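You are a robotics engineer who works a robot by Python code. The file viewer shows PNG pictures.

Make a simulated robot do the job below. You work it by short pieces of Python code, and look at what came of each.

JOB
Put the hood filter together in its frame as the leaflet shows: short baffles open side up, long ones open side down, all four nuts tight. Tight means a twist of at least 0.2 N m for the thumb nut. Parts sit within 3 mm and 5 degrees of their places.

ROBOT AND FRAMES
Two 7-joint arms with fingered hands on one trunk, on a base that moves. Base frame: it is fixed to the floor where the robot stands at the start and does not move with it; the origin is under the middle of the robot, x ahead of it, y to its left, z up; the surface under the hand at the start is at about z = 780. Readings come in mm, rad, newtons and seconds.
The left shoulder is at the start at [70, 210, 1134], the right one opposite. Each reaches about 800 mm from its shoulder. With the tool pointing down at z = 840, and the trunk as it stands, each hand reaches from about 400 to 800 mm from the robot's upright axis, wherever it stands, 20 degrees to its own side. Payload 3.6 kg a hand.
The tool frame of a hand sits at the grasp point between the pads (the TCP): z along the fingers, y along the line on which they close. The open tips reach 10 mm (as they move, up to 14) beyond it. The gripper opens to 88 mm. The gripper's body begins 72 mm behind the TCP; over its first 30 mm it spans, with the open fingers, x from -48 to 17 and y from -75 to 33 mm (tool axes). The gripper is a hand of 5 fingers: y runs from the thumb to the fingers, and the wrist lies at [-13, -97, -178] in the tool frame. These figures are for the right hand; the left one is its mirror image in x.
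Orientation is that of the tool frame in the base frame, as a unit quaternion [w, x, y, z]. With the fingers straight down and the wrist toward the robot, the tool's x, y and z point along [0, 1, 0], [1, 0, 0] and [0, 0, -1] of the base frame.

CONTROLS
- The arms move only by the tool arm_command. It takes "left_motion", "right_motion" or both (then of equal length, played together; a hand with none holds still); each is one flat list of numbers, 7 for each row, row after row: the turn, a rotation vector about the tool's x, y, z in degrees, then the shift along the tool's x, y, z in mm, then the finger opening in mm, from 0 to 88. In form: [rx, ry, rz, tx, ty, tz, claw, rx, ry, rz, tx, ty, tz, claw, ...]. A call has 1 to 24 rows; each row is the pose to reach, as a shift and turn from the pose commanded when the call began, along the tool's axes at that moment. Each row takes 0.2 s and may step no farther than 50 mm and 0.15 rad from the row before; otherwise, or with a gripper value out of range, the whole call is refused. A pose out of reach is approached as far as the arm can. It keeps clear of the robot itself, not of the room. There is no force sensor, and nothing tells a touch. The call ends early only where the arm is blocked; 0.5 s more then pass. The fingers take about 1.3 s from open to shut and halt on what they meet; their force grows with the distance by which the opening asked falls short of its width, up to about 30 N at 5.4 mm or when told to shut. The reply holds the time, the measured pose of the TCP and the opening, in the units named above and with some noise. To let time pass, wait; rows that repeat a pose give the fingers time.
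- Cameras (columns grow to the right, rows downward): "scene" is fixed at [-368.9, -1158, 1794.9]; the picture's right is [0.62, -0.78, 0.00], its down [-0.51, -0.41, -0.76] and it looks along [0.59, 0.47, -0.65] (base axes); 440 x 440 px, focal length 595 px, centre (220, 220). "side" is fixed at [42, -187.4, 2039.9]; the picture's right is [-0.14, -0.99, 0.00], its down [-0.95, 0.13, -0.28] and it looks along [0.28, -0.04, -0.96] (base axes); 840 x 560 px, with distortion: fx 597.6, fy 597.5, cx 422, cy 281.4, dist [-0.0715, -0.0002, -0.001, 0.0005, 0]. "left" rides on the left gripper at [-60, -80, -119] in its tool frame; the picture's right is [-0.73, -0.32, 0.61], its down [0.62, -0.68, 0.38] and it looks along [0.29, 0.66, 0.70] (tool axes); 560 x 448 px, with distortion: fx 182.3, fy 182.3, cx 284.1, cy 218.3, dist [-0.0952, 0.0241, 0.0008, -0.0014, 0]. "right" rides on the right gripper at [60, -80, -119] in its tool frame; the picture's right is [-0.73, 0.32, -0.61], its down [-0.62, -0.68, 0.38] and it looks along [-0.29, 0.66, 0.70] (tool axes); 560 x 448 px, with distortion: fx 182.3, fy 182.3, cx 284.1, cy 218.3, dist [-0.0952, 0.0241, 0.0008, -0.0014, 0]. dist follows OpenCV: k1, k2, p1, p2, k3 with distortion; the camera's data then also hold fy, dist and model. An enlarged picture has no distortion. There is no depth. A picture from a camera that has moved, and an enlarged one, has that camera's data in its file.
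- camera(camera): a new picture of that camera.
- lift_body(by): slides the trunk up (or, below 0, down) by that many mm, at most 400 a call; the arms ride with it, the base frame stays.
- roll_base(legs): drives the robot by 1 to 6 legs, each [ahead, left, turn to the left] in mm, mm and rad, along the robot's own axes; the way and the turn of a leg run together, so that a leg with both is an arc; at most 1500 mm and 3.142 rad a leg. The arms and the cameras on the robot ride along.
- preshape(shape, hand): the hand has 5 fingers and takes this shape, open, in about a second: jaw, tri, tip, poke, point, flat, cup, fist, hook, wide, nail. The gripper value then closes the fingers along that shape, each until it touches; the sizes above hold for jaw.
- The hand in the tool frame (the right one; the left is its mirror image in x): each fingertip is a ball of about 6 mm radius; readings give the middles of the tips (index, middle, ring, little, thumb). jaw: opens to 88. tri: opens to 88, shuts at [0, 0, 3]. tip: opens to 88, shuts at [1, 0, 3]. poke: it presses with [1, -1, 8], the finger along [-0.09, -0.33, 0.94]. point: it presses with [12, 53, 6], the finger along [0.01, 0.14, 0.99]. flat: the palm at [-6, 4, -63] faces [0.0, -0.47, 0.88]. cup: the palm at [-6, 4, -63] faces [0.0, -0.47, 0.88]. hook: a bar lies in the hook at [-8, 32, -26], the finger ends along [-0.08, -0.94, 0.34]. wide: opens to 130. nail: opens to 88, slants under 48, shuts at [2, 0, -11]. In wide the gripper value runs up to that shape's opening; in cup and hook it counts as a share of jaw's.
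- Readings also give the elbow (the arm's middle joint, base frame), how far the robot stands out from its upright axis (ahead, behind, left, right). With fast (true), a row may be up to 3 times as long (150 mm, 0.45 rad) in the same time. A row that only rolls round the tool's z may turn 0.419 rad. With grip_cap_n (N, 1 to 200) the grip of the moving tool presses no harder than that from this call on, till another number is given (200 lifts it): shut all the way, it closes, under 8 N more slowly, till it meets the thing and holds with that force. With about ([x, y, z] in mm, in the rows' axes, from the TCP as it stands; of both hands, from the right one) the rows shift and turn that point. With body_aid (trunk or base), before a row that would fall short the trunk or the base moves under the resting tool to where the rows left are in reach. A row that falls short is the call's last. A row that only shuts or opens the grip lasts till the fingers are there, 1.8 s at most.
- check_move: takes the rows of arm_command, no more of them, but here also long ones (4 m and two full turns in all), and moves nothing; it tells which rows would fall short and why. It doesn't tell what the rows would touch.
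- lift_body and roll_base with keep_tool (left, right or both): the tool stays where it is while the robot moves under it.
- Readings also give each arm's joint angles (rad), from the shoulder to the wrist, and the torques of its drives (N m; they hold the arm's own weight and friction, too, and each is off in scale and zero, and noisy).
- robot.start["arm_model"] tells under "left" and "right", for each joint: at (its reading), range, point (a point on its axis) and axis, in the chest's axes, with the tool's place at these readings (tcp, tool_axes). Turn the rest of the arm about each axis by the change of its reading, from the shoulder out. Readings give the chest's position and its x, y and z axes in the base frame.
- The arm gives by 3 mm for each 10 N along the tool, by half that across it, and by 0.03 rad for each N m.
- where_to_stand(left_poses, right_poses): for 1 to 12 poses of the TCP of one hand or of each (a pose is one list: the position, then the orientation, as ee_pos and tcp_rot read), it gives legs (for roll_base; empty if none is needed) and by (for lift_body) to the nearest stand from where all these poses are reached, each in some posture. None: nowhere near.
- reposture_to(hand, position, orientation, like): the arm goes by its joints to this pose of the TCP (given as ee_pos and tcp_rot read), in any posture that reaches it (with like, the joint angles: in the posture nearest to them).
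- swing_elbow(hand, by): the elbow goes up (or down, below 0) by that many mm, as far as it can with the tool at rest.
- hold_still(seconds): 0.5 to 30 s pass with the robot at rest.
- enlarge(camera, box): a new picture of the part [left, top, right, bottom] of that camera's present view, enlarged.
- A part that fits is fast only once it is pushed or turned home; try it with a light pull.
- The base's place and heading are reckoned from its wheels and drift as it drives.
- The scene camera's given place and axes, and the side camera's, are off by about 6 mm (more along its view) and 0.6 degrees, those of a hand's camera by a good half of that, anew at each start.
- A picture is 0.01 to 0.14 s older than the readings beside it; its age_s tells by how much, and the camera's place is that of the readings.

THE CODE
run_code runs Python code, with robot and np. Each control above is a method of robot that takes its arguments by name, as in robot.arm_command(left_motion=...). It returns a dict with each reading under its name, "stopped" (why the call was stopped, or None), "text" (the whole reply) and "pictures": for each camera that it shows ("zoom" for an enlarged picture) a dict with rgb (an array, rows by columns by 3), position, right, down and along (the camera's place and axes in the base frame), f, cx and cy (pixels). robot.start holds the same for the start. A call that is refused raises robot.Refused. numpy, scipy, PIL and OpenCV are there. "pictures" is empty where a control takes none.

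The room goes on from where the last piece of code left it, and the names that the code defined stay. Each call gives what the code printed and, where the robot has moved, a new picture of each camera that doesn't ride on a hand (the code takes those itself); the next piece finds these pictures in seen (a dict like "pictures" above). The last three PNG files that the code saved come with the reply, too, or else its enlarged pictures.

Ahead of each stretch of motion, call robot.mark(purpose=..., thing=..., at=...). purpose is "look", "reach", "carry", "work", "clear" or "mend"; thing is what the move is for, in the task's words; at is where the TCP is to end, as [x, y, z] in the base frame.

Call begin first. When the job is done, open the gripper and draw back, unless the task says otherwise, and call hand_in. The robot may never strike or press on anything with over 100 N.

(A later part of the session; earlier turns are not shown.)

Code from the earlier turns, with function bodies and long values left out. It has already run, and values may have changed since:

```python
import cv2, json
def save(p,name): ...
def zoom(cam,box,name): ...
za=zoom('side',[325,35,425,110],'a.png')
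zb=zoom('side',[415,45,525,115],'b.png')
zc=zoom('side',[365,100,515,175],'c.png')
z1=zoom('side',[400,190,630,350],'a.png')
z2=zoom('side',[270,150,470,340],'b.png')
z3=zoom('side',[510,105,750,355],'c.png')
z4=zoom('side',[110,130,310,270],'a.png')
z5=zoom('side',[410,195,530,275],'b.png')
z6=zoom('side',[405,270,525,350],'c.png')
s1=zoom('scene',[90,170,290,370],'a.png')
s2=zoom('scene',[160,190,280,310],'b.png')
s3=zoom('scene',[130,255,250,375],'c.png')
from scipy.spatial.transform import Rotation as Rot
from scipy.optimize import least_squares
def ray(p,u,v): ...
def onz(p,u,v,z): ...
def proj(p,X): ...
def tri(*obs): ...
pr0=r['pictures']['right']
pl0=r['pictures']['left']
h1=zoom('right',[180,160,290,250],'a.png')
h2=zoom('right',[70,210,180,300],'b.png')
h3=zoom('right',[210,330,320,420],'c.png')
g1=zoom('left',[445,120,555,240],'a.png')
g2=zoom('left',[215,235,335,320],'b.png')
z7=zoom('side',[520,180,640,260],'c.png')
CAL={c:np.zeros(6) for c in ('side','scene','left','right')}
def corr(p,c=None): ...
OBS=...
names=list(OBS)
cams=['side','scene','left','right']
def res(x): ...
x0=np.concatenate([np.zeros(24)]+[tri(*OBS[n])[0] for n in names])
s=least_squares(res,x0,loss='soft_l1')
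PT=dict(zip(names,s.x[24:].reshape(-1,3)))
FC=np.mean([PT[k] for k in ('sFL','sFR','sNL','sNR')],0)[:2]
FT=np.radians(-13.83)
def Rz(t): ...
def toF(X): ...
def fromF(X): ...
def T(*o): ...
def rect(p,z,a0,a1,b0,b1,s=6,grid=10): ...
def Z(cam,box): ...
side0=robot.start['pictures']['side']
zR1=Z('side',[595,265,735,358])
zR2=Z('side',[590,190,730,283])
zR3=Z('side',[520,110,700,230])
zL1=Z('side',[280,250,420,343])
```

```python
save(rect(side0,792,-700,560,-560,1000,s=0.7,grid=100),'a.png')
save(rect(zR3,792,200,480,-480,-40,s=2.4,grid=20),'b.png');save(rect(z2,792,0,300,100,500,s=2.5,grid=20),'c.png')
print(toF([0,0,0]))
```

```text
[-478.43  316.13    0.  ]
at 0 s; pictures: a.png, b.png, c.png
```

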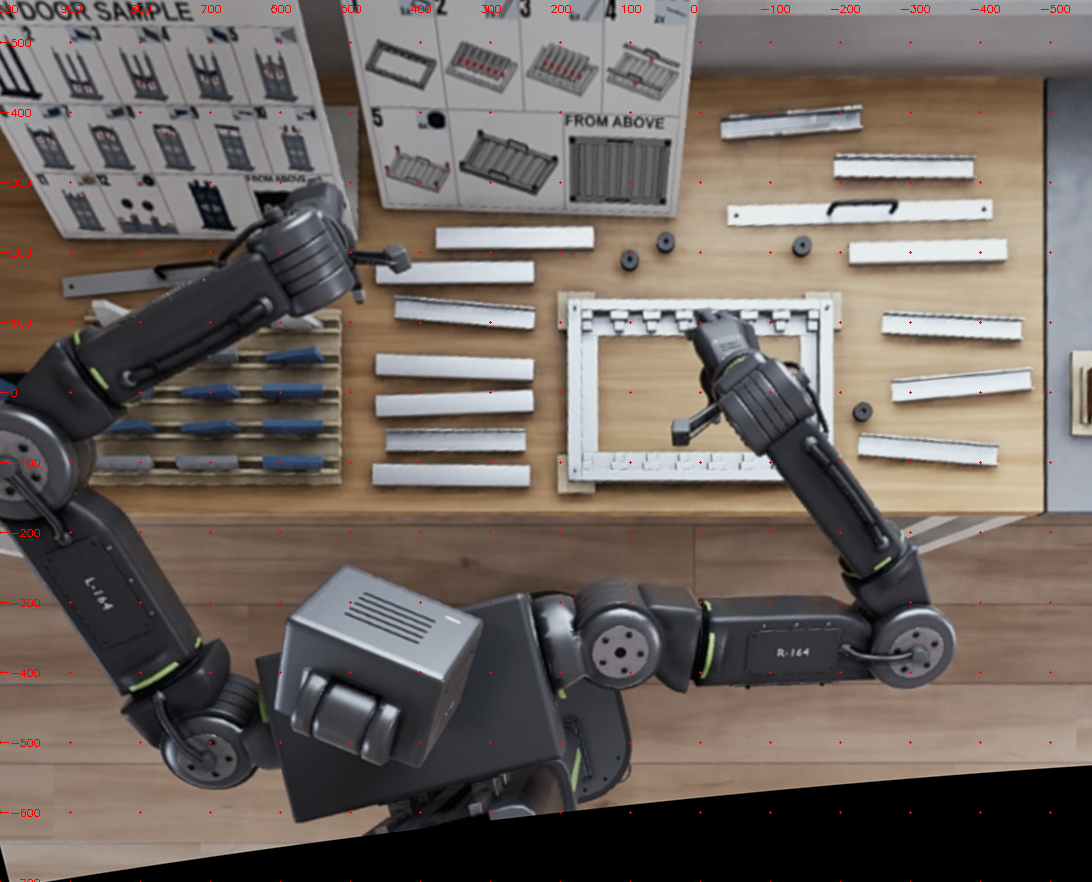

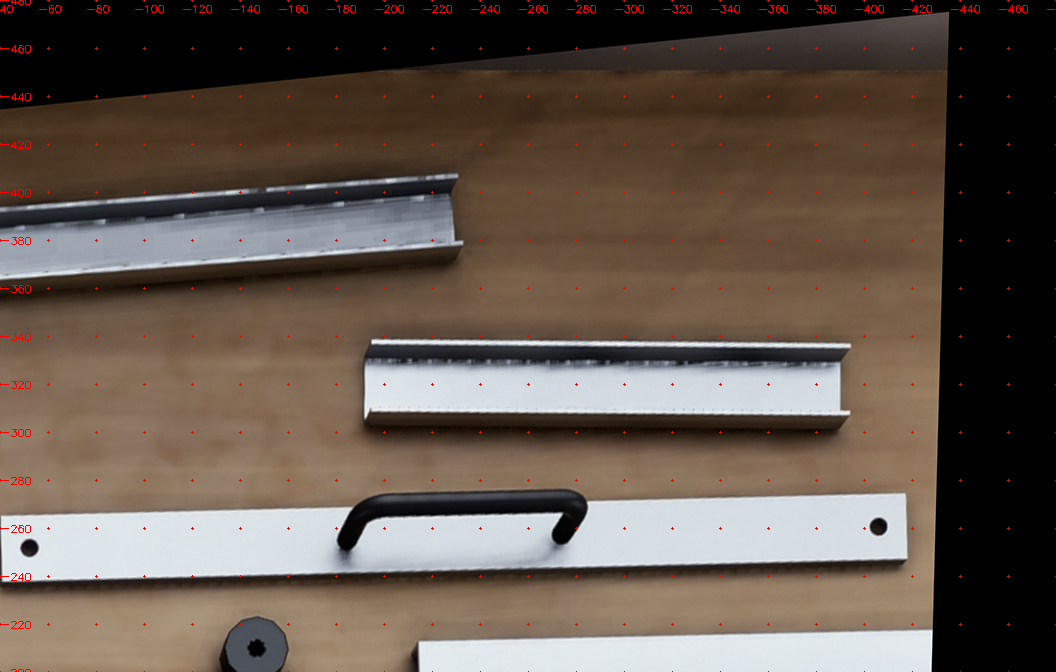

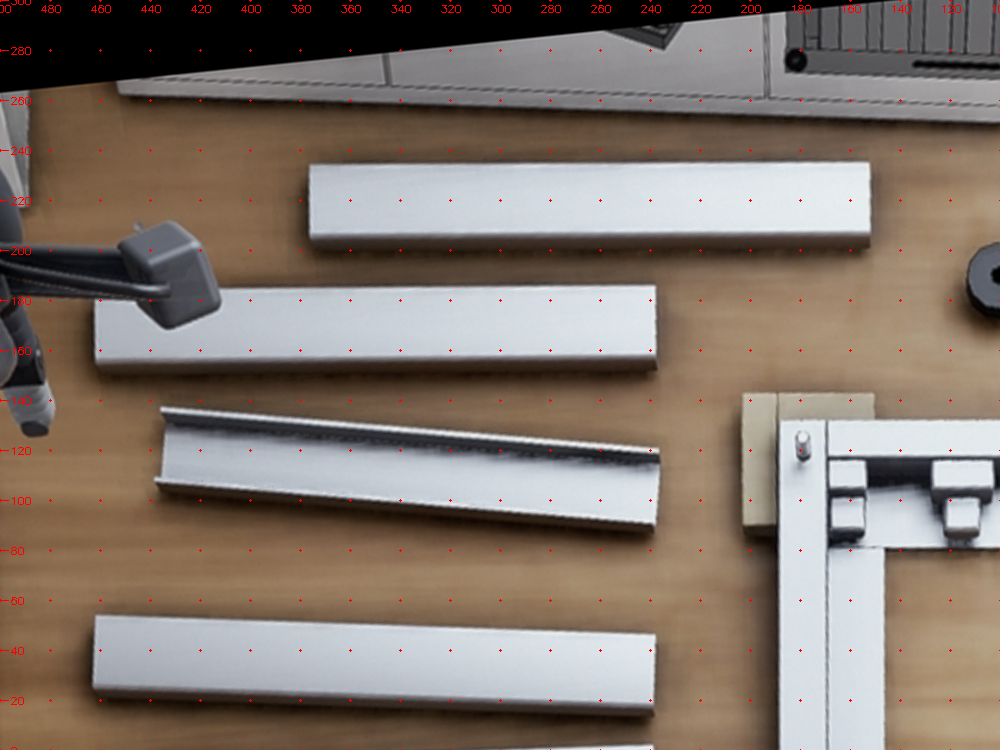

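```python
AM=robot.start['arm_model']
def fk(h,q,pts=False):
    m=AM[h];R=np.eye(3);t=np.zeros(3);P=[];AX=[]
    for i in range(7):
        p=np.array(m['point'][i]);a=np.array(m['axis'][i]);a=a/np.linalg.norm(a)
        P.append(R@p+t);AX.append(R@a)
        Ri=Rot.from_rotvec(a*(q[i]-m['at'][i])).as_matrix()
        t=t+R@(p-Ri@p);R=R@Ri
    U,_,Vt=np.linalg.svd(np.array(m['tool_axes']).T)
    out=(R@np.array(m['tcp'])+t,R@(U@Vt))
    return out+(np.array(P),np.array(AX)) if pts else out
def Rdown(yaw): # yaw: direction of tool y in the base frame
    c,s=np.cos(yaw),np.sin(yaw);return np.array([[-s,c,0],[c,s,0],[0,0,-1.]])
def ik(h,p,R,q0,it=60,w=0.02):
    lo,hi=np.array(AM[h]['range']).T;q=np.array(q0,float);mid=(lo+hi)/2
    for k in range(it):
        x,Rq,P,AX=fk(h,q,True)
        e=np.r_[(p-x)/300,Rot.from_matrix(R@Rq.T).as_rotvec()]
        J=np.r_[np.cross(AX,x-P).T/300,AX.T]
        u=(q-mid)/((hi-lo)/2);W=1/(1+20*np.abs(u)**8)
        Ji=(W[:,None]*J.T)@np.linalg.inv((J*W)@J.T+1e-4*np.eye(6))
        dq=Ji@e+((np.eye(7)-Ji@J)@(-u**5*.15) if k<it-8 else 0)
        dq*=min(1,.3/np.abs(dq).max());q=np.clip(q+dq,lo,hi)
    x,Rq,P,AX=fk(h,q,True)
    return q,np.linalg.norm(p-x)+300*np.linalg.norm(Rot.from_matrix(R@Rq.T).as_rotvec()),np.min(np.minimum(q-lo,hi-q)),P[3]
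def reach(h,stand,a,b,z,yaw,q0=None):
    sa,sb,st,sz=stand;R=Rz(np.radians(st));p=R.T@np.array([a-sa,b-sb,z-sz])
    return ik(h,p,R.T@Rdown(np.radians(yaw)),AM[h]['at'] if q0 is None else q0)
tasksR={'S1':(-82,-328,0),'S2':(8,-376,0),'S3':(94,-363,0),'S4':(322,-293,0),'S5':(386,-131,0),'L6':(201,-326,0),'bar1':(256,-229,0),'slotR':(0,-138,90),'slot0':(0,0,90),'slotL':(0,138,90),'barN':(-114,0,0),'barF':(114,0,0)}
tasksL={'S6':(-68,350,0),'S7':(113,337,0),'L1':(-119,355,0),'L5':(220,264,0),'bar2':(168,722,0),'slotL':(0,138,-90),'slot0':(0,0,-90),'slotR':(0,-115,-90),'barN':(-114,0,0),'barF':(114,0,0)}
for stand in [(-370,0,0,1134),(-400,0,0,1080),(-370,0,0,1200)]:
    print(stand)
    for h,ts in (('right',tasksR),('left',tasksL)):
        for n,(a,b,y) in ts.items():
            o=[reach(h,stand,a,b,z,y) for z in (790,880)]
            print(h,n,[(round(k[1],1),round(k[2],2)) for k in o],o[0][0],o[0][3].round())
for u,v in ((0,335),(60,345),(85,385),(75,430)): print(onz(corr(dict(robot.start['pictures']['scene'],cam='scene')),u,v,200))
```

```text
[ 49. 518.  26.]
left S7 [(np.float64(0.0), np.float64(0.57)), (np.float64(0.0), np.float64(0.44))] [ 0.94  1.3  -1.4   1.95  0.68 -0.79  1.  ] [159. 500. -60.]
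left L1 [(np.float64(0.0), np.float64(0.01)), (np.float64(140.2), np.float64(0.0))] [ 0.53  1.89 -1.62  2.5  -0.26 -0.63  1.77] [ 32. 513.  57.]
left L5 [(np.float64(0.0), np.float64(0.52)), (np.float64(0.0), np.float64(0.42))] [ 1.1   0.91 -1.43  1.59  0.76 -0.89  0.93] [259. 435. -93.]
left bar2 [(np.float64(92.4), np.float64(0.0)), (np.float64(60.2), np.float64(0.41))] [ 1.13  0.9  -1.08  0.03  2.06 -1.02 -1.19] [264. 436. -78.]
left slotL [(np.float64(0.0), np.float64(0.45)), (np.float64(0.0), np.float64(0.32))] [ 0.92  1.05 -1.37  2.07  1.53 -0.87 -0.74] [ 212.  464. -103.]
left slot0 [(np.float64(0.0), np.float64(0.52)), (np.float64(0.0), np.float64(0.4))] [ 1.03  0.65 -1.51  1.99  1.24 -0.88 -0.29] [ 293.  374. -134.]
left slotR [(np.float64(0.0), np.float64(0.52)), (np.float64(0.0), np.float64(0.51))] [ 1.08  0.28 -1.57  1.77  1.14 -0.89 -0.1 ] [ 335.  270. -142.]
left barN [(np.float64(0.6), np.float64(0.0)), (np.float64(21.5), np.float64(0.0))] [ 1.83 -0.38 -2.4   2.39  0.83 -1.41  2.98] [342.  81.  52.]
left barF [(np.float64(0.0), np.float64(0.21)), (np.float64(0.0), np.float64(0.23))] [ 1.54  0.26 -2.09  1.83  0.7  -1.21  1.92] [370. 267. -23.]
(-400, 0, 0, 1080)
right S1 [(np.float64(22.7), np.float64(0.0)), (np.float64(89.7), np.float64(0.0))] [-0.79  0.87  0.52  2.51  0.68 -1.18  0.51] [ -47. -452. -149.]
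right S2 [(np.float64(0.0), np.float64(0.31)), (np.float64(0.0), np.float64(0.24))] [-0.54  1.2   0.32  2.2   0.84 -1.    0.58] [  40. -498. -100.]
right S3 [(np.float64(0.0), np.float64(0.34)), (np.float64(0.0), np.float64(0.5))] [-0.82  2.16  0.14  1.94  0.66 -0.38  1.55] [ 213. -462.   99.]
right S4 [(np.float64(238.6), np.float64(0.0)), (np.float64(127.6), np.float64(0.0))] [-1.15  2.57  0.51  0.95  2.21 -0.34  0.32] [ 320. -364.   86.]
right S5 [(np.float64(453.9), np.float64(0.0)), (np.float64(394.5), np.float64(0.0))] [-1.15  2.57  0.75  0.9   1.7  -0.49  0.87] [ 321. -359.   91.]
right L6 [(np.float64(0.0), np.float64(0.05)), (np.float64(0.0), np.float64(0.22))] [-1.1   2.45  0.37  1.54  1.16 -0.28  1.27] [ 297. -396.   87.]
right bar1 [(np.float64(119.5), np.float64(0.0)), (np.float64(0.0), np.float64(0.0))] [-1.15  2.57  0.59  1.37  1.31 -0.42  1.21] [ 321. -362.   87.]
right slotR [(np.float64(0.0), np.float64(0.04)), (np.float64(0.0), np.float64(0.24))] [-1.11  2.36  0.57  2.04  2.47 -0.38 -1.24] [ 284. -413.   82.]
right slot0 [(np.float64(124.8), np.float64(0.0)), (np.float64(14.3), np.float64(0.0))] [-1.15  2.57  0.81  1.99  1.96 -0.27 -0.46] [ 321. -358.   92.]
right slotL [(np.float64(352.6), np.float64(0.0)), (np.float64(276.6), np.float64(0.0))] [-1.15  2.57  1.02  1.91  1.47 -0.34  0.21] [ 321. -355.   97.]
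right barN [(np.float64(342.5), np.float64(0.0)), (np.float64(255.0), np.float64(0.0))] [-1.15  2.57  0.93  2.51  0.73 -1.41  2.68] [ 321. -356.   95.]
right barF [(np.float64(277.6), np.float64(0.0)), (np.float64(188.4), np.float64(0.0))] [-1.15  2.57  0.95  1.94  0.86 -1.09  1.98] [ 321. -356.   96.]
left S6 [(np.float64(0.0), np.float64(0.04)), (np.float64(37.8), np.float64(0.0))] [ 0.9   1.82 -1.5   2.47  0.51 -0.71  1.19] [ 31. 516.  31.]
left S7 [(np.float64(0.0), np.float64(0.53)), (np.float64(0.0), np.float64(0.38))] [ 1.13  1.28 -1.42  1.92  0.87 -0.88  0.87] [173. 498. -45.]
left L1 [(np.float64(46.5), np.float64(0.0)), (np.float64(124.2), np.float64(0.0))] [ 0.84  1.99 -1.6   2.51  0.3  -0.61  1.31] [ -6. 504.  65.]
left L5 [(np.float64(0.0), np.float64(0.48)), (np.float64(0.0), np.float64(0.4))] [ 1.27  0.87 -1.49  1.52  0.91 -0.94  0.84] [278. 428. -63.]
left bar2 [(np.float64(95.4), np.float64(0.32)), (np.float64(77.1), np.float64(0.3))] [ 1.18  1.04 -1.19  0.36  2.01 -0.99 -0.93] [236. 463. -59.]
left slotL [(np.float64(0.0), np.float64(0.47)), (np.float64(0.0), np.float64(0.4))] [ 1.14  1.04 -1.43  2.04  1.69 -0.94 -0.73] [233. 462. -72.]
left slot0 [(np.float64(0.0), np.float64(0.51)), (np.float64(0.0), np.float64(0.48))] [ 1.22  0.64 -1.53  1.96  1.43 -0.9  -0.31] [315. 372. -90.]
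left slotR [(np.float64(0.0), np.float64(0.51)), (np.float64(0.0), np.float64(0.5))] [ 1.25  0.28 -1.57  1.74  1.33 -0.9  -0.13] [356. 268. -94.]
left barN [(np.float64(0.0), np.float64(0.07)), (np.float64(16.0), np.float64(0.0))] [ 2.   -0.2  -2.27  2.45  0.92 -1.35  2.8 ] [344. 128. 108.]
left barF [(np.float64(0.0), np.float64(0.24)), (np.float64(0.0), np.float64(0.27))] [ 1.67  0.28 -2.05  1.8   0.85 -1.17  1.81] [370. 271.  17.]
(-370, 0, 0, 1200)
right S1 [(np.float64(0.0), np.float64(0.2)), (np.float64(26.3), np.float64(0.0))] [-0.69  0.26  0.39  2.31  0.52 -1.05 -0.12] [ -98. -299. -243.]
right S2 [(np.float64(0.0), np.float64(0.48)), (np.float64(0.0), np.float64(0.27))] [-0.28  1.43 -0.47  2.04  0.31 -0.58  1.18] [  77. -510.  -61.]
right S3 [(np.float64(71.8), np.float64(0.0)), (np.float64(0.0), np.float64(0.3))] [-1.15  2.36  0.08  1.82 -0.29 -0.49  2.62] [ 279. -424.   64.]
right S4 [(np.float64(363.6), np.float64(0.0)), (np.float64(212.3), np.float64(0.0))] [-1.15  2.57  0.36  1.09  1.1  -0.07  1.52] [ 319. -367.   83.]
right S5 [(np.float64(535.2), np.float64(0.0)), (np.float64(425.0), np.float64(0.0))] [-1.15  2.57  0.61  1.06  1.12 -0.33  1.56] [ 321. -362.   88.]
right L6 [(np.float64(176.8), np.float64(0.0)), (np.float64(0.0), np.float64(0.03))] [-1.15  2.57  0.2   1.51 -0.09 -0.29  2.65] [ 317. -371.   81.]
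right bar1 [(np.float64(284.5), np.float64(0.0)), (np.float64(115.2), np.float64(0.0))] [-1.15  2.57  0.43  1.43  0.51 -0.35  2.1 ] [ 319. -365.   84.]
right slotR [(np.float64(148.4), np.float64(0.0)), (np.float64(0.0), np.float64(0.0))] [-1.15  2.57  0.31  1.95  1.    0.21  0.19] [ 318. -368.   83.]
right slot0 [(np.float64(303.8), np.float64(0.0)), (np.float64(156.8), np.float64(0.0))] [-1.15  2.57  0.62  2.   -0.06 -0.12  1.44] [ 321. -361.   88.]
right slotL [(np.float64(488.7), np.float64(0.0)), (np.float64(378.3), np.float64(0.0))] [-1.15  2.57  0.83  1.98  0.35 -0.31  1.21] [ 321. -357.   93.]
right barN [(np.float64(482.6), np.float64(0.0)), (np.float64(417.2), np.float64(0.0))] [-1.15  2.57  0.68  2.51  0.32 -1.41  2.9 ] [ 321. -360.   89.]
right barF [(np.float64(435.5), np.float64(0.0)), (np.float64(305.3), np.float64(0.0))] [-1.15  2.57  0.76  2.    0.53 -1.13  2.36] [ 321. -359.   91.]
left S6 [(np.float64(0.0), np.float64(0.26)), (np.float64(0.0), np.float64(0.03))] [ 0.44  1.59 -1.48  2.26 -0.18 -0.67  1.71] [ 80. 519. -19.]
left S7 [(np.float64(0.0), np.float64(0.71)), (np.float64(0.0), np.float64(0.52))] [ 0.8   1.2  -1.4   1.8   0.52 -0.68  1.09] [169. 488. -92.]
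left L1 [(np.float64(0.0), np.float64(0.19)), (np.float64(36.9), np.float64(0.0))] [ 0.32  1.67 -1.54  2.32 -0.46 -0.7   1.94] [ 68. 520.   2.]
left L5 [(np.float64(0.0), np.float64(0.63)), (np.float64(0.0), np.float64(0.49))] [ 0.94  0.82 -1.37  1.43  0.65 -0.78  0.92] [ 257.  417. -131.]
left bar2 [(np.float64(91.9), np.float64(0.16)), (np.float64(81.9), np.float64(0.0))] [ 0.89  0.91 -0.78  0.19  1.92 -0.8  -1.18] [ 240.  442. -113.]
left slotL [(np.float64(0.0), np.float64(0.6)), (np.float64(0.0), np.float64(0.4))] [ 0.77  0.97 -1.36  1.92  1.48 -0.8  -0.85] [ 208.  450. -137.]
left slot0 [(np.float64(0.0), np.float64(0.58)), (np.float64(0.0), np.float64(0.48))] [ 0.85  0.6  -1.47  1.84  1.17 -0.83 -0.43] [ 272.  362. -175.]
left slotR [(np.float64(0.0), np.float64(0.56)), (np.float64(0.0), np.float64(0.52))] [ 0.89  0.25 -1.52  1.62  1.06 -0.86 -0.25] [ 305.  261. -190.]
left barN [(np.float64(11.2), np.float64(0.0)), (np.float64(0.1), np.float64(0.0))] [ 1.61 -0.4  -2.57  2.22  0.69 -1.41  2.98] [345.  78. -14.]
left barF [(np.float64(0.0), np.float64(0.21)), (np.float64(0.0), np.float64(0.21))] [ 1.29  0.27 -2.01  1.68  0.51 -1.2   1.84] [355. 269. -95.]
[183.53 231.71 200.  ]
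[283.06  40.01 200.  ]
[ 230.03 -143.71  200.  ]
[ 107.56 -238.29  200.  ]
at 0 s; pictures: none, as the robot has not moved
```

```python
QN=np.array([0.9,1.0,-1.4,1.9,0.7,-0.8,0.9])
def ok(h,stand,a,b,y,zs=(795,850)):
    m=9
    for z in zs:
        best=-1
        for q0 in (QN,np.array([0.9,.8,-1.4,1.9,1.3,-.8,-.5])):
            q,e,mg,el=reach(h,stand,a,b,z,y,q0)
            v=mg if e<.5 else -e/100
            best=max(best,v) if best!=-1 else v
            if v>.25:break
        m=min(m,best)
    return m
tasksR['nutFR']=(114,-178,0);tasksR['nutNR']=(-114,-178,30);tasksL['nutFL']=(114,178,0);tasksL['nutNL']=(-114,178,-30)
print(' '*22,' '.join('%5s'%n for n in tasksR),'|',' '.join('%5s'%n for n in tasksL))
for stand in [(-370,0,0,1134),(-350,0,0,1134),(-370,0,0,1200),(-350,0,0,1200),(-400,0,0,1134),(-450,0,0,1200),(-480,0,0,1200),(-420,200,0,1200)]:
    print('%22s'%str(stand),' '.join('%5.2f'%ok('right',stand,*t) for t in tasksR.values()),'|',' '.join('%5.2f'%ok('left',stand,*t) for t in tasksL.values()))
def pose(a,b,z,yaw):
    q=Rot.from_matrix(Rdown(np.radians(yaw)+FT)).as_quat();return [*fromF([a,b,z]).round(1).tolist(),q[3],q[0],q[1],q[2]]
r=robot.where_to_stand(right_poses=[pose(*tasksR[n][:2],795,tasksR[n][2]) for n in ('S1','S2','S3','S4','S5','slotR','slot0')],left_poses=[pose(*tasksL[n][:2],795,tasksL[n][2]) for n in ('S6','S7','slotL')]);print(r['text'])
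```

```text
S1    S2    S3    S4    S5    L6  bar1 slotR slot0 slotL  barN  barF nutFR nutNR |    S6    S7    L1    L5  bar2 slotL slot0 slotR  barN  barF nutFL nutNL
    (-370, 0, 0, 1134) -0.90  0.22  0.46  0.54 -0.24  0.50  0.45  0.35  0.42  0.51  0.00  0.21  0.27 -2.75 | -0.30  0.47 -0.99  0.44 -0.86  0.35  0.43  0.51  0.01  0.21  0.26 -2.78
    (-350, 0, 0, 1134) -1.26  0.16  0.39  0.52  0.37  0.50  0.43  0.28  0.35  0.51 -0.16  0.19  0.24 -3.50 | -0.64  0.40 -1.23  0.43 -0.77  0.28  0.35  0.51 -0.09  0.19  0.24 -3.55
    (-370, 0, 0, 1200)  0.03  0.33  0.56  0.64 -0.52  0.60  0.51  0.46  0.53  0.53  0.13  0.21  0.30 -0.97 |  0.10  0.58  0.03  0.51 -1.28  0.46  0.53  0.53  0.14  0.21  0.30 -0.99
    (-350, 0, 0, 1200)  0.00  0.28  0.50  0.62 -0.26  0.60  0.49  0.39  0.46  0.52  0.11  0.18  0.28 -1.28 |  0.06  0.51  0.00  0.50 -0.92  0.39  0.46  0.52  0.12  0.18  0.27 -1.31
    (-400, 0, 0, 1134) -0.34  0.30  0.56  0.56 -0.65  0.51  0.47  0.47  0.52  0.52  0.05  0.24  0.30 -1.84 |  0.03  0.50 -0.55  0.47 -0.87  0.47  0.51  0.52  0.06  0.24  0.30 -1.85
    (-450, 0, 0, 1200)  0.21  0.57  0.67 -1.30 -1.35  0.64  0.57  0.49  0.53  0.50  0.06  0.30  0.40  0.07 |  0.28  0.61  0.17  0.59 -1.71  0.49  0.53  0.54  0.07  0.30  0.39  0.06
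    (-480, 0, 0, 1200)  0.30  0.67  0.67 -1.87 -1.75  0.66 -0.23  0.46  0.51  0.44  0.09  0.34  0.43  0.15 |  0.37  0.62  0.24  0.62 -2.33  0.46  0.51  0.51  0.09  0.33  0.43  0.15
  (-420, 200, 0, 1200)  0.69  0.89  0.82 -1.53 -2.12 -0.11 -0.11  0.33  0.48  0.54 -0.46  0.39  0.70  0.33 |  0.02  0.32 -0.32  0.41  0.70  0.54  0.33 -1.04 -0.65 -0.52  0.26  0.10
legs: [[225.0, -225.0, 0.0]]
by: 100.0
at 0 s; pictures: scene, side
```

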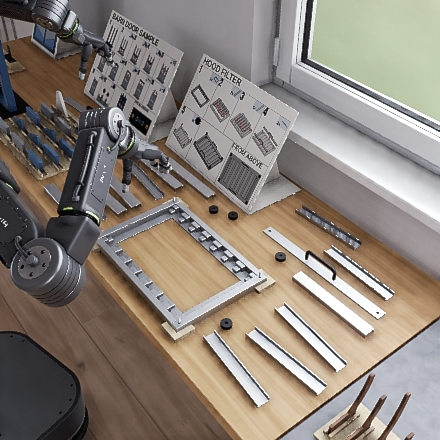

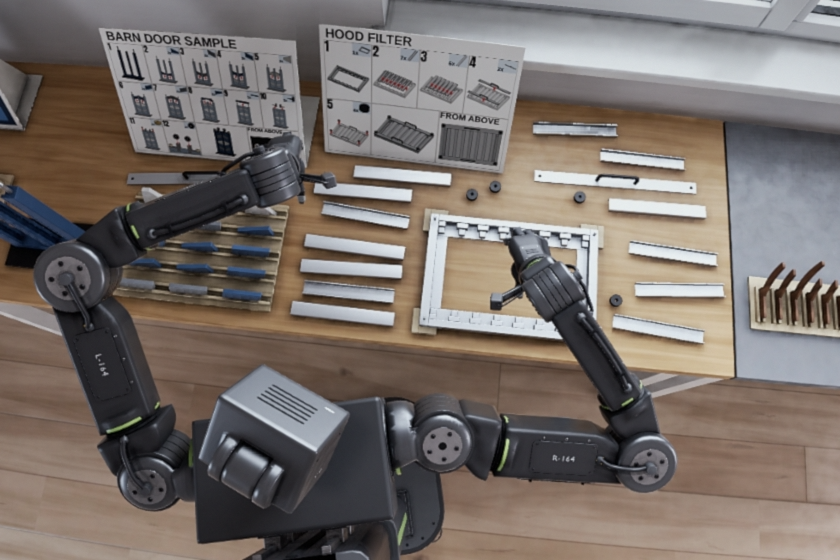

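```python
w1=Z('side',[480,0,780,150]);w2=Z('scene',[250,60,440,250]);save(w1,'a.png');save(w2,'b.png')
scene0=dict(robot.start['pictures']['scene'],cam='scene')
print('leaflet TR',T((side0,525,48),(scene0,299,112)))
print('leaflet BR',T((side0,504,173),(scene0,248,212)))
print('leaflet TL',T((side0,319,25),(scene0,205,54)))
print('barn TR',T((side0,297,41),(scene0,186,54)))
print('barn TL',T((side0,99,28),(scene0,114,11)))
```

```text
leaflet TR (array([ 403.36,   28.94, 1044.43]), [1.75, 1.75])
leaflet BR (array([249.54,  30.71, 796.08]), [1.31, 1.31])
leaflet TL (array([ 419.81,  448.98, 1042.31]), [2.29, 2.29])
barn TR (array([ 378.66,  488.02, 1039.63]), [2.18, 2.18])
barn TL (array([ 379.35,  914.41, 1040.53]), [2.12, 2.12])
at 0 s; pictures: a.png, b.png
```

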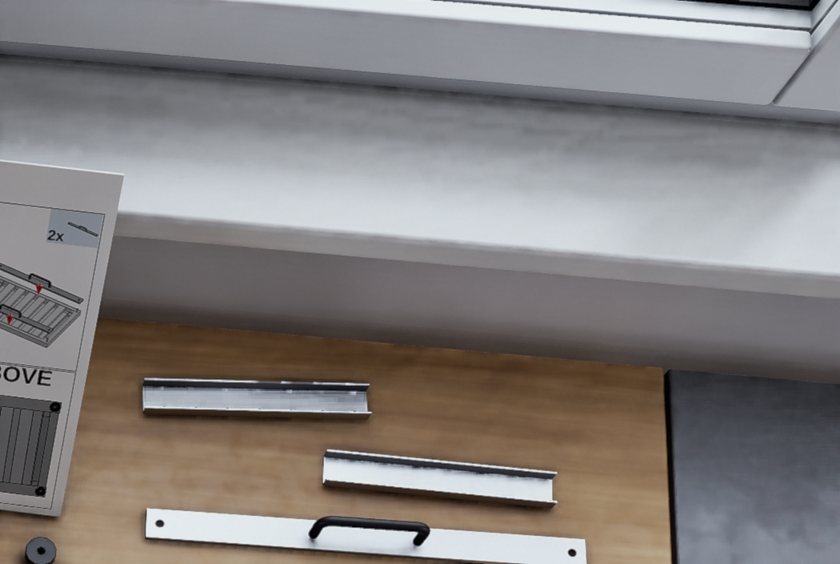

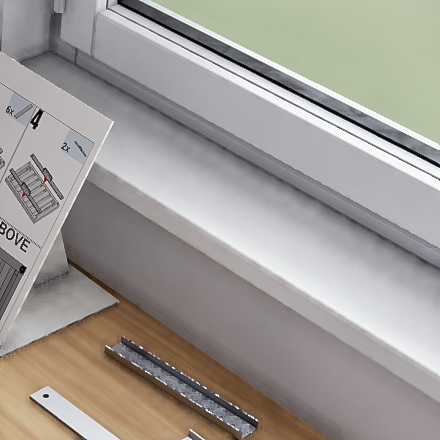

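```python
w3=Z('right',[320,110,440,230]);save(w3,'a.png')
for nm,(p,u,v) in dict(sidetop=(w1,500,246),sidebot=(w1,500,270),scenetop=(w2,300,298),scenebot=(w2,300,315)).items():
    print(nm,[toF(onz(corr(p),u,v,z))[[0,2]].round() for z in (850,900,950,1000)])
```

```text
sidetop [array([519., 850.]), array([480., 900.]), array([442., 950.]), array([ 404., 1000.])]
sidebot [array([494., 850.]), array([457., 900.]), array([420., 950.]), array([ 383., 1000.])]
scenetop [array([546., 850.]), array([488., 900.]), array([430., 950.]), array([ 371., 1000.])]
scenebot [array([522., 850.]), array([465., 900.]), array([408., 950.]), array([ 350., 1000.])]
at 0 s; pictures: a.png
```

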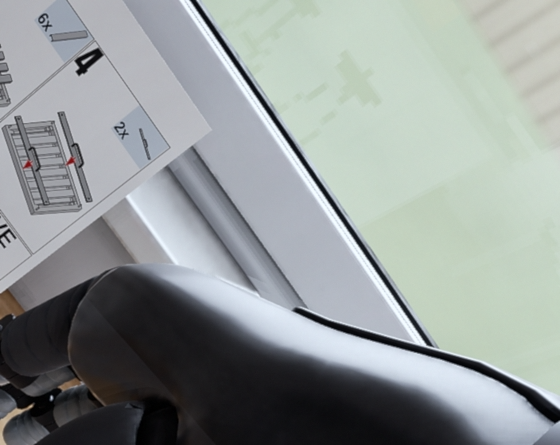

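```python
print(' '*22,' '.join('%5s'%n for n in tasksR),'|',' '.join('%5s'%n for n in tasksL))
for stand in [(-390,0,13.8,1134),(-385,30,13.8,1134),(-380,60,13.8,1134),(-460,0,0,1200),(-460,0,0,1230)]:
    print('%22s'%str(stand),' '.join('%5.2f'%ok('right',stand,*t) for t in tasksR.values()),'|',' '.join('%5.2f'%ok('left',stand,*t) for t in tasksL.values()))
from scipy.spatial.transform import Slerp
from scipy.ndimage import gaussian_filter1d, map_coordinates, gaussian_filter
def q2R(q): return Rot.from_quat([q[1],q[2],q[3],q[0]]).as_matrix()
def R2q(R): q=Rot.from_matrix(R).as_quat();return [float(q[3]),float(q[0]),float(q[1]),float(q[2])]
LAST=robot.start
def meas(h,r=None):
    r=r or LAST;return np.array(r[h+'_ee_pos'],float),q2R(r[h+'_tcp_rot'])
CMD={h:[*meas(h),88.] for h in ('left','right')}
def sync(h=None):
    for k in ([h] if h else ('left','right')): CMD[k][0],CMD[k][1]=meas(k)
def plan(h,wps,blend=0.5):
    """wps: (pos,R,grip,mm per row); returns absolute poses, one per row, with rounded corners"""
    p0,R0,g0=CMD[h];P=[np.r_[p0,0,0,0,g0]];Tt=[0]
    for p,R,g,v in wps:
        x=np.r_[p,Rot.from_matrix(R0.T@R).as_rotvec(),g]
        Tt.append(Tt[-1]+max(np.linalg.norm(x[:3]-P[-1][:3])/v,np.linalg.norm(x[3:6]-P[-1][3:6])/.14,.3));P.append(x)
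    P=np.array(P);n=int(np.ceil(Tt[-1]-1e-6));ts=np.linspace(0,Tt[-1],n*20+1)
    D=np.stack([np.interp(ts,Tt,P[:,k]) for k in range(7)],1)
    if blend and len(wps)>1:
        m=min(60,len(D)-1);E=np.r_[2*D[0]-D[m:0:-1],D,2*D[-1]-D[-2:-m-2:-1]];D=gaussian_filter1d(E,20*blend,axis=0)[m:-m]
    D=D[20::20].copy();D[-1]=P[-1]
    return [(d[:3],R0@Rot.from_rotvec(d[3:6]).as_matrix(),float(np.clip(d[6],0,88))) for d in D]
def rows(h,ps):
    p0,R0,_=CMD[h];o=[]
    for p,R,g in ps: o+=[*np.degrees(Rot.from_matrix(R0.T@R).as_rotvec()),*(R0.T@(p-p0)),g]
    return [round(float(x),3) for x in o]
def report(r,hs=('left','right')):
    for h in hs:
        p,R=meas(h,r);print(h,'t',r['t'],'F',toF(p),'err',p-CMD[h][0],np.degrees(Rot.from_matrix(R@CMD[h][1].T).as_rotvec()),'w',r[h+'_gripper_width'],'q',np.array(r[h+'_joint angles']))
    if r['stopped']: print('STOPPED',r['stopped'],r['text'][:600])
def run(left=None,right=None,quiet=False,**kw):
    global LAST
    M={h:list(ps) for h,ps in (('left',left),('right',right)) if ps}
    n=max(len(v) for v in M.values())
    for h in M: M[h]+=[M[h][-1]]*(n-len(M[h]))
    for i in range(0,n,24):
        r=robot.arm_command(**{h+'_motion':rows(h,M[h][i:i+24]) for h in M},**kw);LAST=r
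        for h in M: CMD[h]=list(M[h][i:i+24][-1])
        if r['stopped']: break
    if not quiet or r['stopped']: report(r,M.keys())
    if r['stopped']: raise RuntimeError('stopped: '+str(r['stopped']))
    return r
def chk(h,ps):
    if len(ps)>24: ps=[ps[int(i)] for i in np.linspace(0,len(ps)-1,24)]
    r=robot.check_move(**{h+'_motion':rows(h,ps)});print(h,len(ps),r['text'][:500]);return r
def PF(a,b,z): return fromF([a,b,z])
def RF(yaw): return Rdown(np.radians(yaw)+FT)
def mark(pu,th,at): robot.mark(purpose=pu,thing=th,at=[round(float(x),1) for x in at])
```

```text
S1    S2    S3    S4    S5    L6  bar1 slotR slot0 slotL  barN  barF nutFR nutNR |    S6    S7    L1    L5  bar2 slotL slot0 slotR  barN  barF nutFL nutNL
 (-390, 0, 13.8, 1134) -0.90  0.20  0.41  0.56  0.51  0.61  0.46  0.26  0.30  0.52 -0.43  0.16  0.25 -3.47 |  0.12  0.47 -0.01  0.48 -1.50  0.45  0.49  0.37  0.09  0.28  0.34 -0.76
(-385, 30, 13.8, 1134) -0.27  0.27  0.47  0.58  0.52  0.68  0.49  0.27  0.25  0.46 -0.82  0.16  0.25 -2.90 |  0.06  0.44 -0.57  0.46 -0.91  0.46  0.50  0.29  0.04  0.26  0.32 -0.89
(-380, 60, 13.8, 1134)  0.05  0.35  0.53  0.61  0.53  0.74  0.53  0.28  0.22  0.38 -1.23  0.15  0.25 -2.25 | -0.01  0.41 -1.08  0.44 -0.74  0.48  0.50  0.19 -0.05  0.23  0.30 -0.89
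    (-460, 0, 0, 1200)  0.24  0.60  0.67 -1.50 -1.48  0.65  0.37  0.48  0.53  0.48  0.07  0.31  0.41  0.09 |  0.31  0.61  0.19  0.60 -1.86  0.48  0.53  0.53  0.07  0.31  0.41  0.09
    (-460, 0, 0, 1230)  0.31  0.66  0.72 -1.82 -1.62  0.71 -0.18  0.50  0.55  0.45  0.10  0.33  0.43  0.17 |  0.38  0.67  0.26  0.66 -2.35  0.50  0.55  0.51  0.10  0.32  0.43  0.17
at 0 s; pictures: none, as the robot has not moved
```

```python
def top_edges(lo,hi,z=None):
    z=hi[2] if z is None else z
    c=[(lo[0],lo[1],z),(hi[0],lo[1],z),(hi[0],hi[1],z),(lo[0],hi[1],z)]
    return [(c[i],c[(i+1)%4]) for i in range(4)]
FD=dict(zf=783.6,zn=792.5,zw=800.4,wn=7.4,ww=12.3,an=87.,aw=101.,ai=113.,ao=127.5,bi=169.,bo=188.,ap=84.,bp=146.)
ZT=802.6
def frame_model(d=None):
    d=FD if d is None else d;g=type('o',(),d);B=[];E=[]
    for s in (1,-1):
        def bx(a0,a1,b0,b1,z1): 
            a=sorted((s*a0,s*a1));return ((a[0],b0,781.),(a[1],b1,z1))
        B+=[bx(g.ai,g.ao,-g.bo,g.bo,ZT),bx(g.ap,g.ai,-g.bi,g.bi,g.zf)]
        b=sorted((s*g.bi,s*g.bo));B.append(((-g.ao,b[0],781.),(g.ao,b[1],ZT)))
        b=sorted((s*g.bp,s*g.bi));B.append(((-g.ai,b[0],781.),(g.ai,b[1],g.zf)))
        for c in (-161,-115,-69,-23,23,69,115,161):
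            n=bx(g.an,g.aw,c-g.wn,c+g.wn,g.zn);w=g.ww if abs(c)<150 else g.wn;W=bx(g.aw,g.ai,c-w,c+w,g.zw)
            B+=[n,W];E+=top_edges(*n)+top_edges(*W)
        for t in (1,-1): B.append(((s*114-3,t*178-3,ZT),(s*114+3,t*178+3,818.5)))
    E+=top_edges((-g.ao,-g.bo,0),(g.ao,g.bo,ZT))+top_edges((-g.ai,-g.bi,0),(g.ai,g.bi,ZT))+top_edges((-g.ap,-g.bp,0),(g.ap,g.bp,g.zf))
    return np.array(B,float),np.array(E,float)
def baffle_model(up,L=None,W=15.,H=12.,t=2.):
    """long axis x, z from 0 (bottom) to H"""
    L=(100. if up else 112.) if L is None else L
    web=((-L,-W,0),(L,W,t)) if up else ((-L,-W,H-t),(L,W,H))
    B=[web,((-L,-W,0),(L,-W+t,H)),((-L,W-t,0),(L,W,H))]
    prof=[(-W,0),(W,0),(W,H),(W-t,H),(W-t,t),(-W+t,t),(-W+t,H),(-W,H)]
    if not up: prof=[(y,H-z) for y,z in prof]
    E=[((-L,y,z),(L,y,z)) for y,z in prof]
    for x in (-L,L): E+=[((x,*prof[i]),(x,*prof[(i+1)%8])) for i in range(8)]
    return np.array(B,float),np.array(E,float)
def samp(E,ds=3.,dl=6.):
    I=[];S=[]
    for i,(p,q) in enumerate(E):
        l=np.linalg.norm(q-p)
        if l<5: continue
        n=max(2,int((l-3)/(ds if l<40 else dl))+1)
        for s in np.linspace(2.,l-2.,n): I.append(i);S.append(s/l)
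    return np.array(I),np.array(S)
def spts(E,I,S):
    d=E[I,1]-E[I,0];return E[I,0]+d*S[:,None],d/np.linalg.norm(d,axis=1)[:,None]
def hidden(X,C,B,R=np.eye(3),t=np.zeros(3),eps=.15):
    X=(X-t)@R;D=(C-t)@R-X;D[np.abs(D)<1e-9]=1e-9
    t0=(B[None,:,0]+eps-X[:,None])/D[:,None];t1=(B[None,:,1]-eps-X[:,None])/D[:,None]
    a=np.minimum(t0,t1).max(2);b=np.maximum(t0,t1).min(2)
    return ((a<b)&(b>0)&(a<1)).any(1)
def camF(p):
    """picture with its camera given in the frame's coordinates"""
    q=corr(p);q['position']=toF(q['position'])
    for k in ('right','down','along'): q[k]=q[k]@Rz(FT)
    return q
def nudge(q,c):
    q=dict(q);R=np.stack([q['right'],q['down'],q['along']],1);q['position']=q['position']+R@c[:3]
    q['right'],q['down'],q['along']=(R@Rot.from_rotvec(np.radians(c[3:6])).as_matrix()).T;return q
def prep(p):
    if 'img' not in p: p['img']=cv2.GaussianBlur(np.asarray(p['rgb']).astype(np.float32),(0,0),.8)
    return p['img']
def profiles(p,X,Tn,kmm):
    uv=proj(p,X);tn=proj(p,X+Tn*.2)-uv;ln=np.linalg.norm(tn,axis=1)+1e-9;tn/=ln[:,None];nm=np.stack([-tn[:,1],tn[:,0]],1)
    dep=(X-p['position'])@p['along'];sc=p['f']/np.maximum(dep,1)
    Hh,Ww=p['rgb'].shape[:2];ins=(dep>20)&(uv[:,0]>6)&(uv[:,0]<Ww-7)&(uv[:,1]>6)&(uv[:,1]<Hh-7)&(ln/.2>.25*sc)
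    k=np.maximum(kmm*sc,2.0);off=np.linspace(-1,1,41)[None]*k[:,None];img=prep(p)
    def S(o):
        acc=0
        for w in (-2,0,2):
            xy=(uv[:,None]+nm[:,None]*o[...,None]+tn[:,None]*w).astype(np.float32)
            acc=acc+cv2.remap(img,xy[...,0],xy[...,1],cv2.INTER_LINEAR,borderMode=cv2.BORDER_REPLICATE)
        return acc/3
    A,Bq=S(off+.8),S(off-.8);G=np.sqrt(((A-Bq)**2).mean(2))
    return uv,nm,sc,ins,off,G,np.maximum(A,Bq).mean(2)
def measure(p,X,Tn,kmm,thr=5.):
    uv,nm,sc,ins,off,G,br=profiles(p,X,Tn,kmm)
    pk=np.zeros_like(G,bool);pk[:,1:-1]=(G[:,1:-1]>=G[:,:-2])&(G[:,1:-1]>G[:,2:])
    Sx=np.where(pk,np.sqrt(G)*np.exp(-.5*(np.linspace(-1,1,41)/.7)**2),0);j=Sx.argmax(1);r=np.arange(len(X))
    okk=ins&(Sx[r,j]>0)&(G[r,j]>thr)&(br[r,j]>45)
    return okk,uv+nm*off[r,j][:,None],nm,sc,np.minimum(1,G[r,j]/15)
def overlay(p,X,col=(255,0,0),im=None,s=1):
    im=cv2.resize(np.ascontiguousarray(p['rgb']).astype(np.uint8),None,fx=s,fy=s,interpolation=cv2.INTER_CUBIC) if im is None else im
    f=(X-p['position'])@p['along']>10
    for u,v in proj(p,X[f]):
        if abs(u)<3000 and abs(v)<3000: cv2.circle(im,(int(round(((u+.5)*s-.5)*16)),int(round(((v+.5)*s-.5)*16))),14,col,-1,cv2.LINE_AA,4)
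    return im
h4=Z('right',[130,260,240,370]);h5=Z('right',[215,200,305,290]);z8=Z('side',[480,290,600,360])
pics=[camF(p) for p in (z5,z6,z7,z8,h1,h2,h3,h4,h5,g1,s2,s3)]
keys=list(FD);x=np.r_[np.zeros(24),[FD[k] for k in keys]];xp=x.copy()
I,S=samp(frame_model()[1])
for kmm in (2,1.5,1.2,1.):
    B,E=frame_model(dict(zip(keys,x[24:])));X,Tn=spts(E,I,S);M=[]
    for p in pics:
        ci=cams.index(p['cam']);q=nudge(p,x[6*ci:6*ci+6]);okk,tg,nm,sc,w=measure(q,X,Tn,kmm);okk&=~hidden(X,q['position'],B)
        M.append((p,ci,okk,tg[okk],nm[okk],sc[okk],w[okk]))
    def rs(x):
        X,_=spts(frame_model(dict(zip(keys,x[24:])))[1],I,S)
        return np.concatenate([((proj(nudge(p,x[6*ci:6*ci+6]),X[o])-tg)*nm).sum(1)/sc*w/.3 for p,ci,o,tg,nm,sc,w in M]+[(x-xp)/np.r_[np.tile([3,3,3,.2,.2,.2],4),np.ones(len(keys))*2]])
    s=least_squares(rs,x,loss='soft_l1');x=s.x;print(kmm,len(s.fun),np.median(np.abs(s.fun))*.3)
print(x[:24].reshape(4,6));print(dict(zip(keys,x[24:].round(2).tolist())))
B,E=frame_model(dict(zip(keys,x[24:])));X,Tn=spts(E,*samp(E,1.5,2))
for nme,p in zip('abc',(pics[0],pics[4],pics[6])):
    ci=cams.index(p['cam']);q=nudge(p,x[6*ci:6*ci+6]);save(overlay(q,X[~hidden(X,q['position'],B)],s=1.5 if ci else 1),nme+'.png')
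xfit=x.copy()
```

```text
2 3471 0.21760426331078617
1.5 3480 0.17267590571515207
1.2 3434 0.16835766954115708
1.0 3419 0.15817945060032185
[[-11.76   0.7    1.77   0.04   0.5    0.01]
 [ -7.26  -3.02  -2.69  -0.13   0.3   -0.23]
 [  0.6    0.49   1.12   0.     0.04  -0.04]
 [ -0.1   -1.31  -0.72  -0.13   0.06   0.  ]]
{'zf': 784.21, 'zn': 792.84, 'zw': 799.82, 'wn': 6.72, 'ww': 11.93, 'an': 87.83, 'aw': 101.61, 'ai': 113.44, 'ao': 127.67, 'bi': 169.63, 'bo': 187.78, 'ap': 84.26, 'bp': 146.3}
at 0 s; pictures: a.png, b.png, c.png
```

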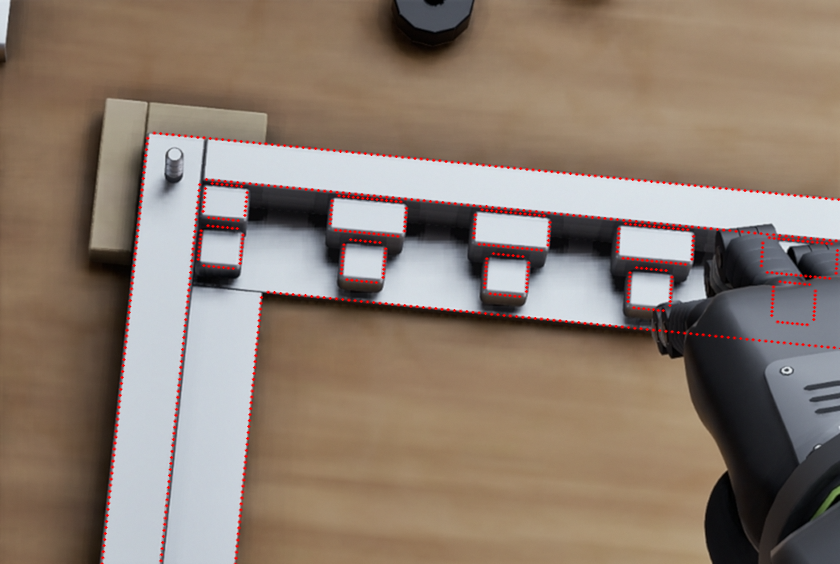

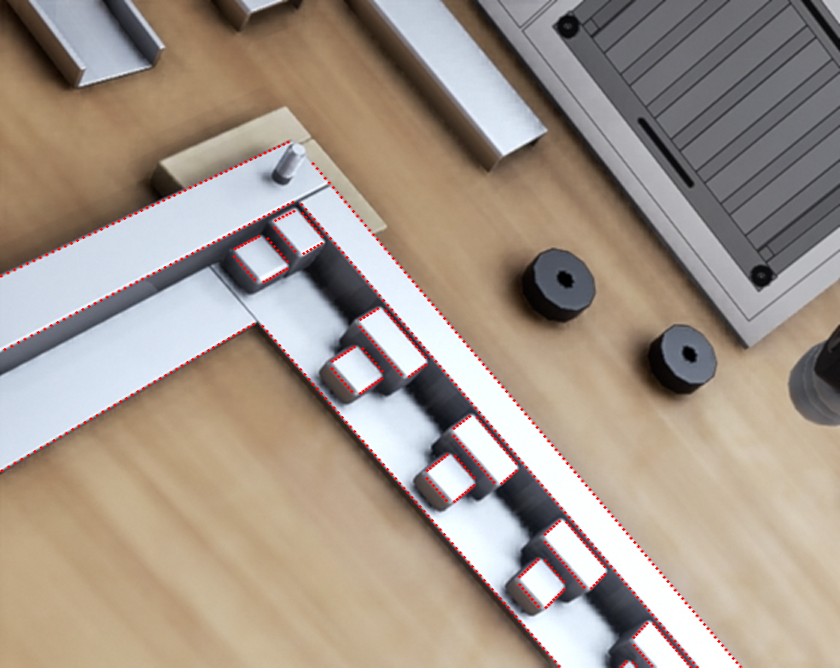

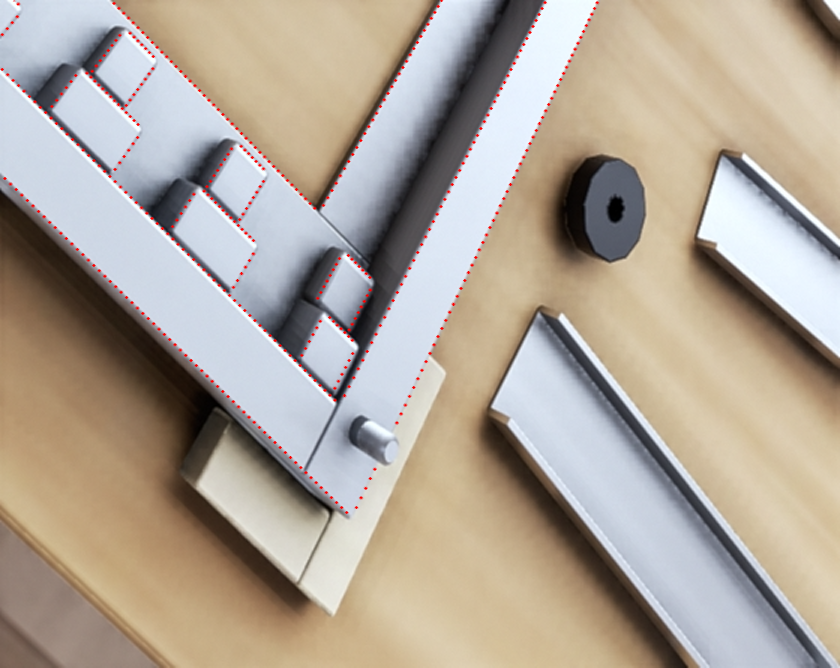

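```python
FD.update(dict(zip(keys,xfit[24:])));FB,FE=frame_model()
def apply(R,t,x): return Rot.from_rotvec(np.radians(x[3:6])).as_matrix()@R,t+x[:3]
def energy(pics,Xs,Ts,vis,R,t):
    e=0
    for p,v in zip(pics,vis):
        if v.sum()==0: continue
        X=Xs[v]@R.T+t;uv=proj(p,X);tn=proj(p,X+Ts[v]@R.T*.2)-uv;tn/=np.linalg.norm(tn,axis=1)[:,None]+1e-9;nm=np.stack([-tn[:,1],tn[:,0]],1)
        img=prep(p);f=lambda xy:cv2.remap(img,xy[None,:,0].astype(np.float32),xy[None,:,1].astype(np.float32),cv2.INTER_LINEAR,borderMode=cv2.BORDER_REPLICATE)[0]
        G=np.sqrt(((f(uv+nm*1.5)-f(uv-nm*1.5))**2).mean(1));e+=(G/(G+25)).sum()
    return e
def inview(p,X):
    uv=proj(p,X);Hh,Ww=p['rgb'].shape[:2]
    return ((X-p['position'])@p['along']>20)&(uv[:,0]>6)&(uv[:,0]<Ww-7)&(uv[:,1]>6)&(uv[:,1]<Hh-7)
def fit(pics,model,R,t,sig,occ=(),ks=(1.6,1.2,.9,.7),coarse=None,ds=3,dl=5,verbose=False):
    """pose of a model in the pictures' coordinates; sig: prior (mm, deg); occ: list of (boxes,R,t)"""
    B,E=model;Xs,Ts=spts(E,*samp(E,ds,dl));sig=np.array(sig,float);x=np.zeros(6);R=np.array(R,float);t=np.array(t,float)
    def visf(R,t):
        X=Xs@R.T+t;out=[]
        for p in pics:
            v=inview(p,X);i=np.where(v)[0];hd=hidden(X[i],p['position'],B,R,t)
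            for o in occ: hd|=hidden(X[i],p['position'],*o)
            v[i[hd]]=False;out.append(v)
        return out
    if coarse is not None:
        vis=visf(R,t);best=np.zeros(6);be=-1
        import itertools
        grid=[np.arange(-c[0],c[0]+1e-6,c[1]) if c else [0.] for c in coarse]
        for g in itertools.product(*grid):
            g=np.array(g);e=energy(pics,Xs,Ts,vis,*apply(R,t,g))
            if e>be: be,best=e,g
        x=best
    for k in ks:
        Rc,tc=apply(R,t,x);M=[]
        for p,v in zip(pics,visf(Rc,tc)):
            if v.sum()==0: continue
            o,tg,nm,sc,w=measure(p,Xs[v]@Rc.T+tc,Ts[v]@Rc.T,k);M.append((p,Xs[v][o],tg[o],nm[o],sc[o],w[o]))
        def rs(x):
            Rc,tc=apply(R,t,x)
            return np.concatenate([((proj(p,X@Rc.T+tc)-tg)*nm).sum(1)/sc*w/.25 for p,X,tg,nm,sc,w in M if len(X)]+[x/sig*3])
        s=least_squares(rs,x,loss='cauchy' if k<1 else 'soft_l1');x=s.x
    Rc,tc=apply(R,t,x);J=s.jac;sd=np.sqrt(np.diag(np.linalg.inv(J.T@J)))
    return Rc,tc,dict(n=len(s.fun)-6,med=round(float(np.median(np.abs(s.fun[:-6]))*.25),2),sd=sd.round(2),x=x.round(2))
def show(p,objs,s=1,im=None):
    cols=[(255,0,0),(0,255,0),(0,120,255),(255,0,255)]
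    for i,(m,R,t) in enumerate(objs):
        X=spts(m[1],*samp(m[1],2,3))[0]@R.T+t;X=X[inview(p,X)]
        hd=np.zeros(len(X),bool)
        for m2,R2,t2 in objs: hd|=hidden(X,p['position'],m2[0],R2,t2)
        im=overlay(p,X[~hd],cols[min(i,3)],im,s)
    return im
def ypr(R): return Rot.from_matrix(R).as_euler('ZYX',degrees=True)
FM=(FB,FE);SM=baffle_model(True);LM=baffle_model(False);I3=np.eye(3);O3=np.zeros(3)
# side camera in the frame's coordinates, position held near its earlier fit
sp=[camF(p) for p in (z5,z6,z7,z8)]
Rf,tf,inf=fit(sp,FM,I3,O3,[3,3,3,.001,.001,.3]);print(tf,ypr(Rf),inf)
def inv_cam(q,R,t):
    q=dict(q);q['position']=(q['position']-t)@R
    for k in ('right','down','along'): q[k]=q[k]@R
    return q
_q=inv_cam(sp[0],Rf,tf);SIDE={k:_q[k] for k in ('position','right','down','along')};print(SIDE)
def sideF(p): q=dict(p);q.update(SIDE);return q
def Zat(cam,q,pts,pad=6,minw=0):
    uv=proj(q,np.array(pts,float));lo=uv.min(0)-pad;hi=uv.max(0)+pad;c=(lo+hi)/2;Hh,Ww=q['rgb'].shape[:2]
    w=max(hi[0]-lo[0],(hi[1]-lo[1])*Ww/Hh,Ww/6,minw);hh=w*Hh/Ww
    c=np.clip(c,[w/2,hh/2],[Ww-w/2,Hh-hh/2]);return Z(cam,[max(0,c[0]-w/2),max(0,c[1]-hh/2),min(Ww,c[0]+w/2),min(Hh,c[1]+hh/2)])
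SIDE0=sideF(side0)
PARTS={'S1':(-82,-328,85),'S2':(8,-376,94.5),'S3':(95,-363,87.5),'S4':(322,-293,89.5),'S5':(386,-131,94),'S6':(-68.5,350,90),'S7':(113,337,85),'L1':(-119,355,89.3),'L2':(-17,350,92),'L3':(35,350,88),'L4':(170,350,90.3),'L5':(220,264,90.3),'L6':(201,-326,91.2)}
POSE={};ims=[]
for n,(a,b,y) in PARTS.items():
    m=SM if n[0]=='S' else LM
    p=sideF(Zat('side',SIDE0,[[a,b-115,790],[a,b+115,790]]))
    R,t,inf=fit([p],m,Rz(np.radians(y)),[a,b,782.],[5,5,.01,.001,.001,2],coarse=[(3,.75),(3,1.5),0,0,0,(1.2,.4)]);POSE[n]=(R,t);print(n,t,ypr(R)[0].round(2),inf['n'],inf['med'])
    im=show(p,[(m,R,t)]);v=int(proj(p,t)[0,1]);ims.append(im[max(0,v-90):max(0,v-90)+180])
save(np.vstack(ims[:7]),'a.png');save(np.vstack(ims[7:]),'b.png')
```

```text
[ 0.04 -0.28 -0.54] [0.08 0.   0.  ] {'n': 965, 'med': 0.15, 'sd': array([0.05, 0.02, 0.16, 0.  , 0.  , 0.01]), 'x': array([ 0.04, -0.28, -0.54,  0.  ,  0.  ,  0.08])}
{'position': array([-394.47,  147.08, 2045.6 ]), 'right': array([ 0.1 , -0.99, -0.01]), 'down': array([-0.95, -0.1 , -0.28]), 'along': array([ 0.28,  0.03, -0.96])}
S1 [ -82.83 -328.64  782.  ] 85.33 217 0.08
S2 [  10.29 -376.74  782.  ] 95.0 208 0.08
S3 [  92.28 -362.93  782.  ] 87.16 197 0.05
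S4 [ 321.64 -294.28  782.  ] 89.46 219 0.09
S5 [ 384.45 -132.26  782.  ] 94.17 239 0.11
S6 [-68.5 350.  782. ] 90.0 226 0.26
S7 [111.89 337.45 782.  ] 85.12 181 0.04
L1 [-119.  355.  782.] 89.3 116 0.25
L2 [-16.81 350.31 782.  ] 91.87 134 0.16
L3 [ 35.17 350.37 782.  ] 87.89 133 0.19
L4 [169.94 349.67 782.  ] 90.27 125 0.14
L5 [219.42 263.9  782.  ] 90.18 133 0.16
L6 [ 199.22 -325.84  782.  ] 91.17 118 0.21
at 0 s; pictures: a.png, b.png
```

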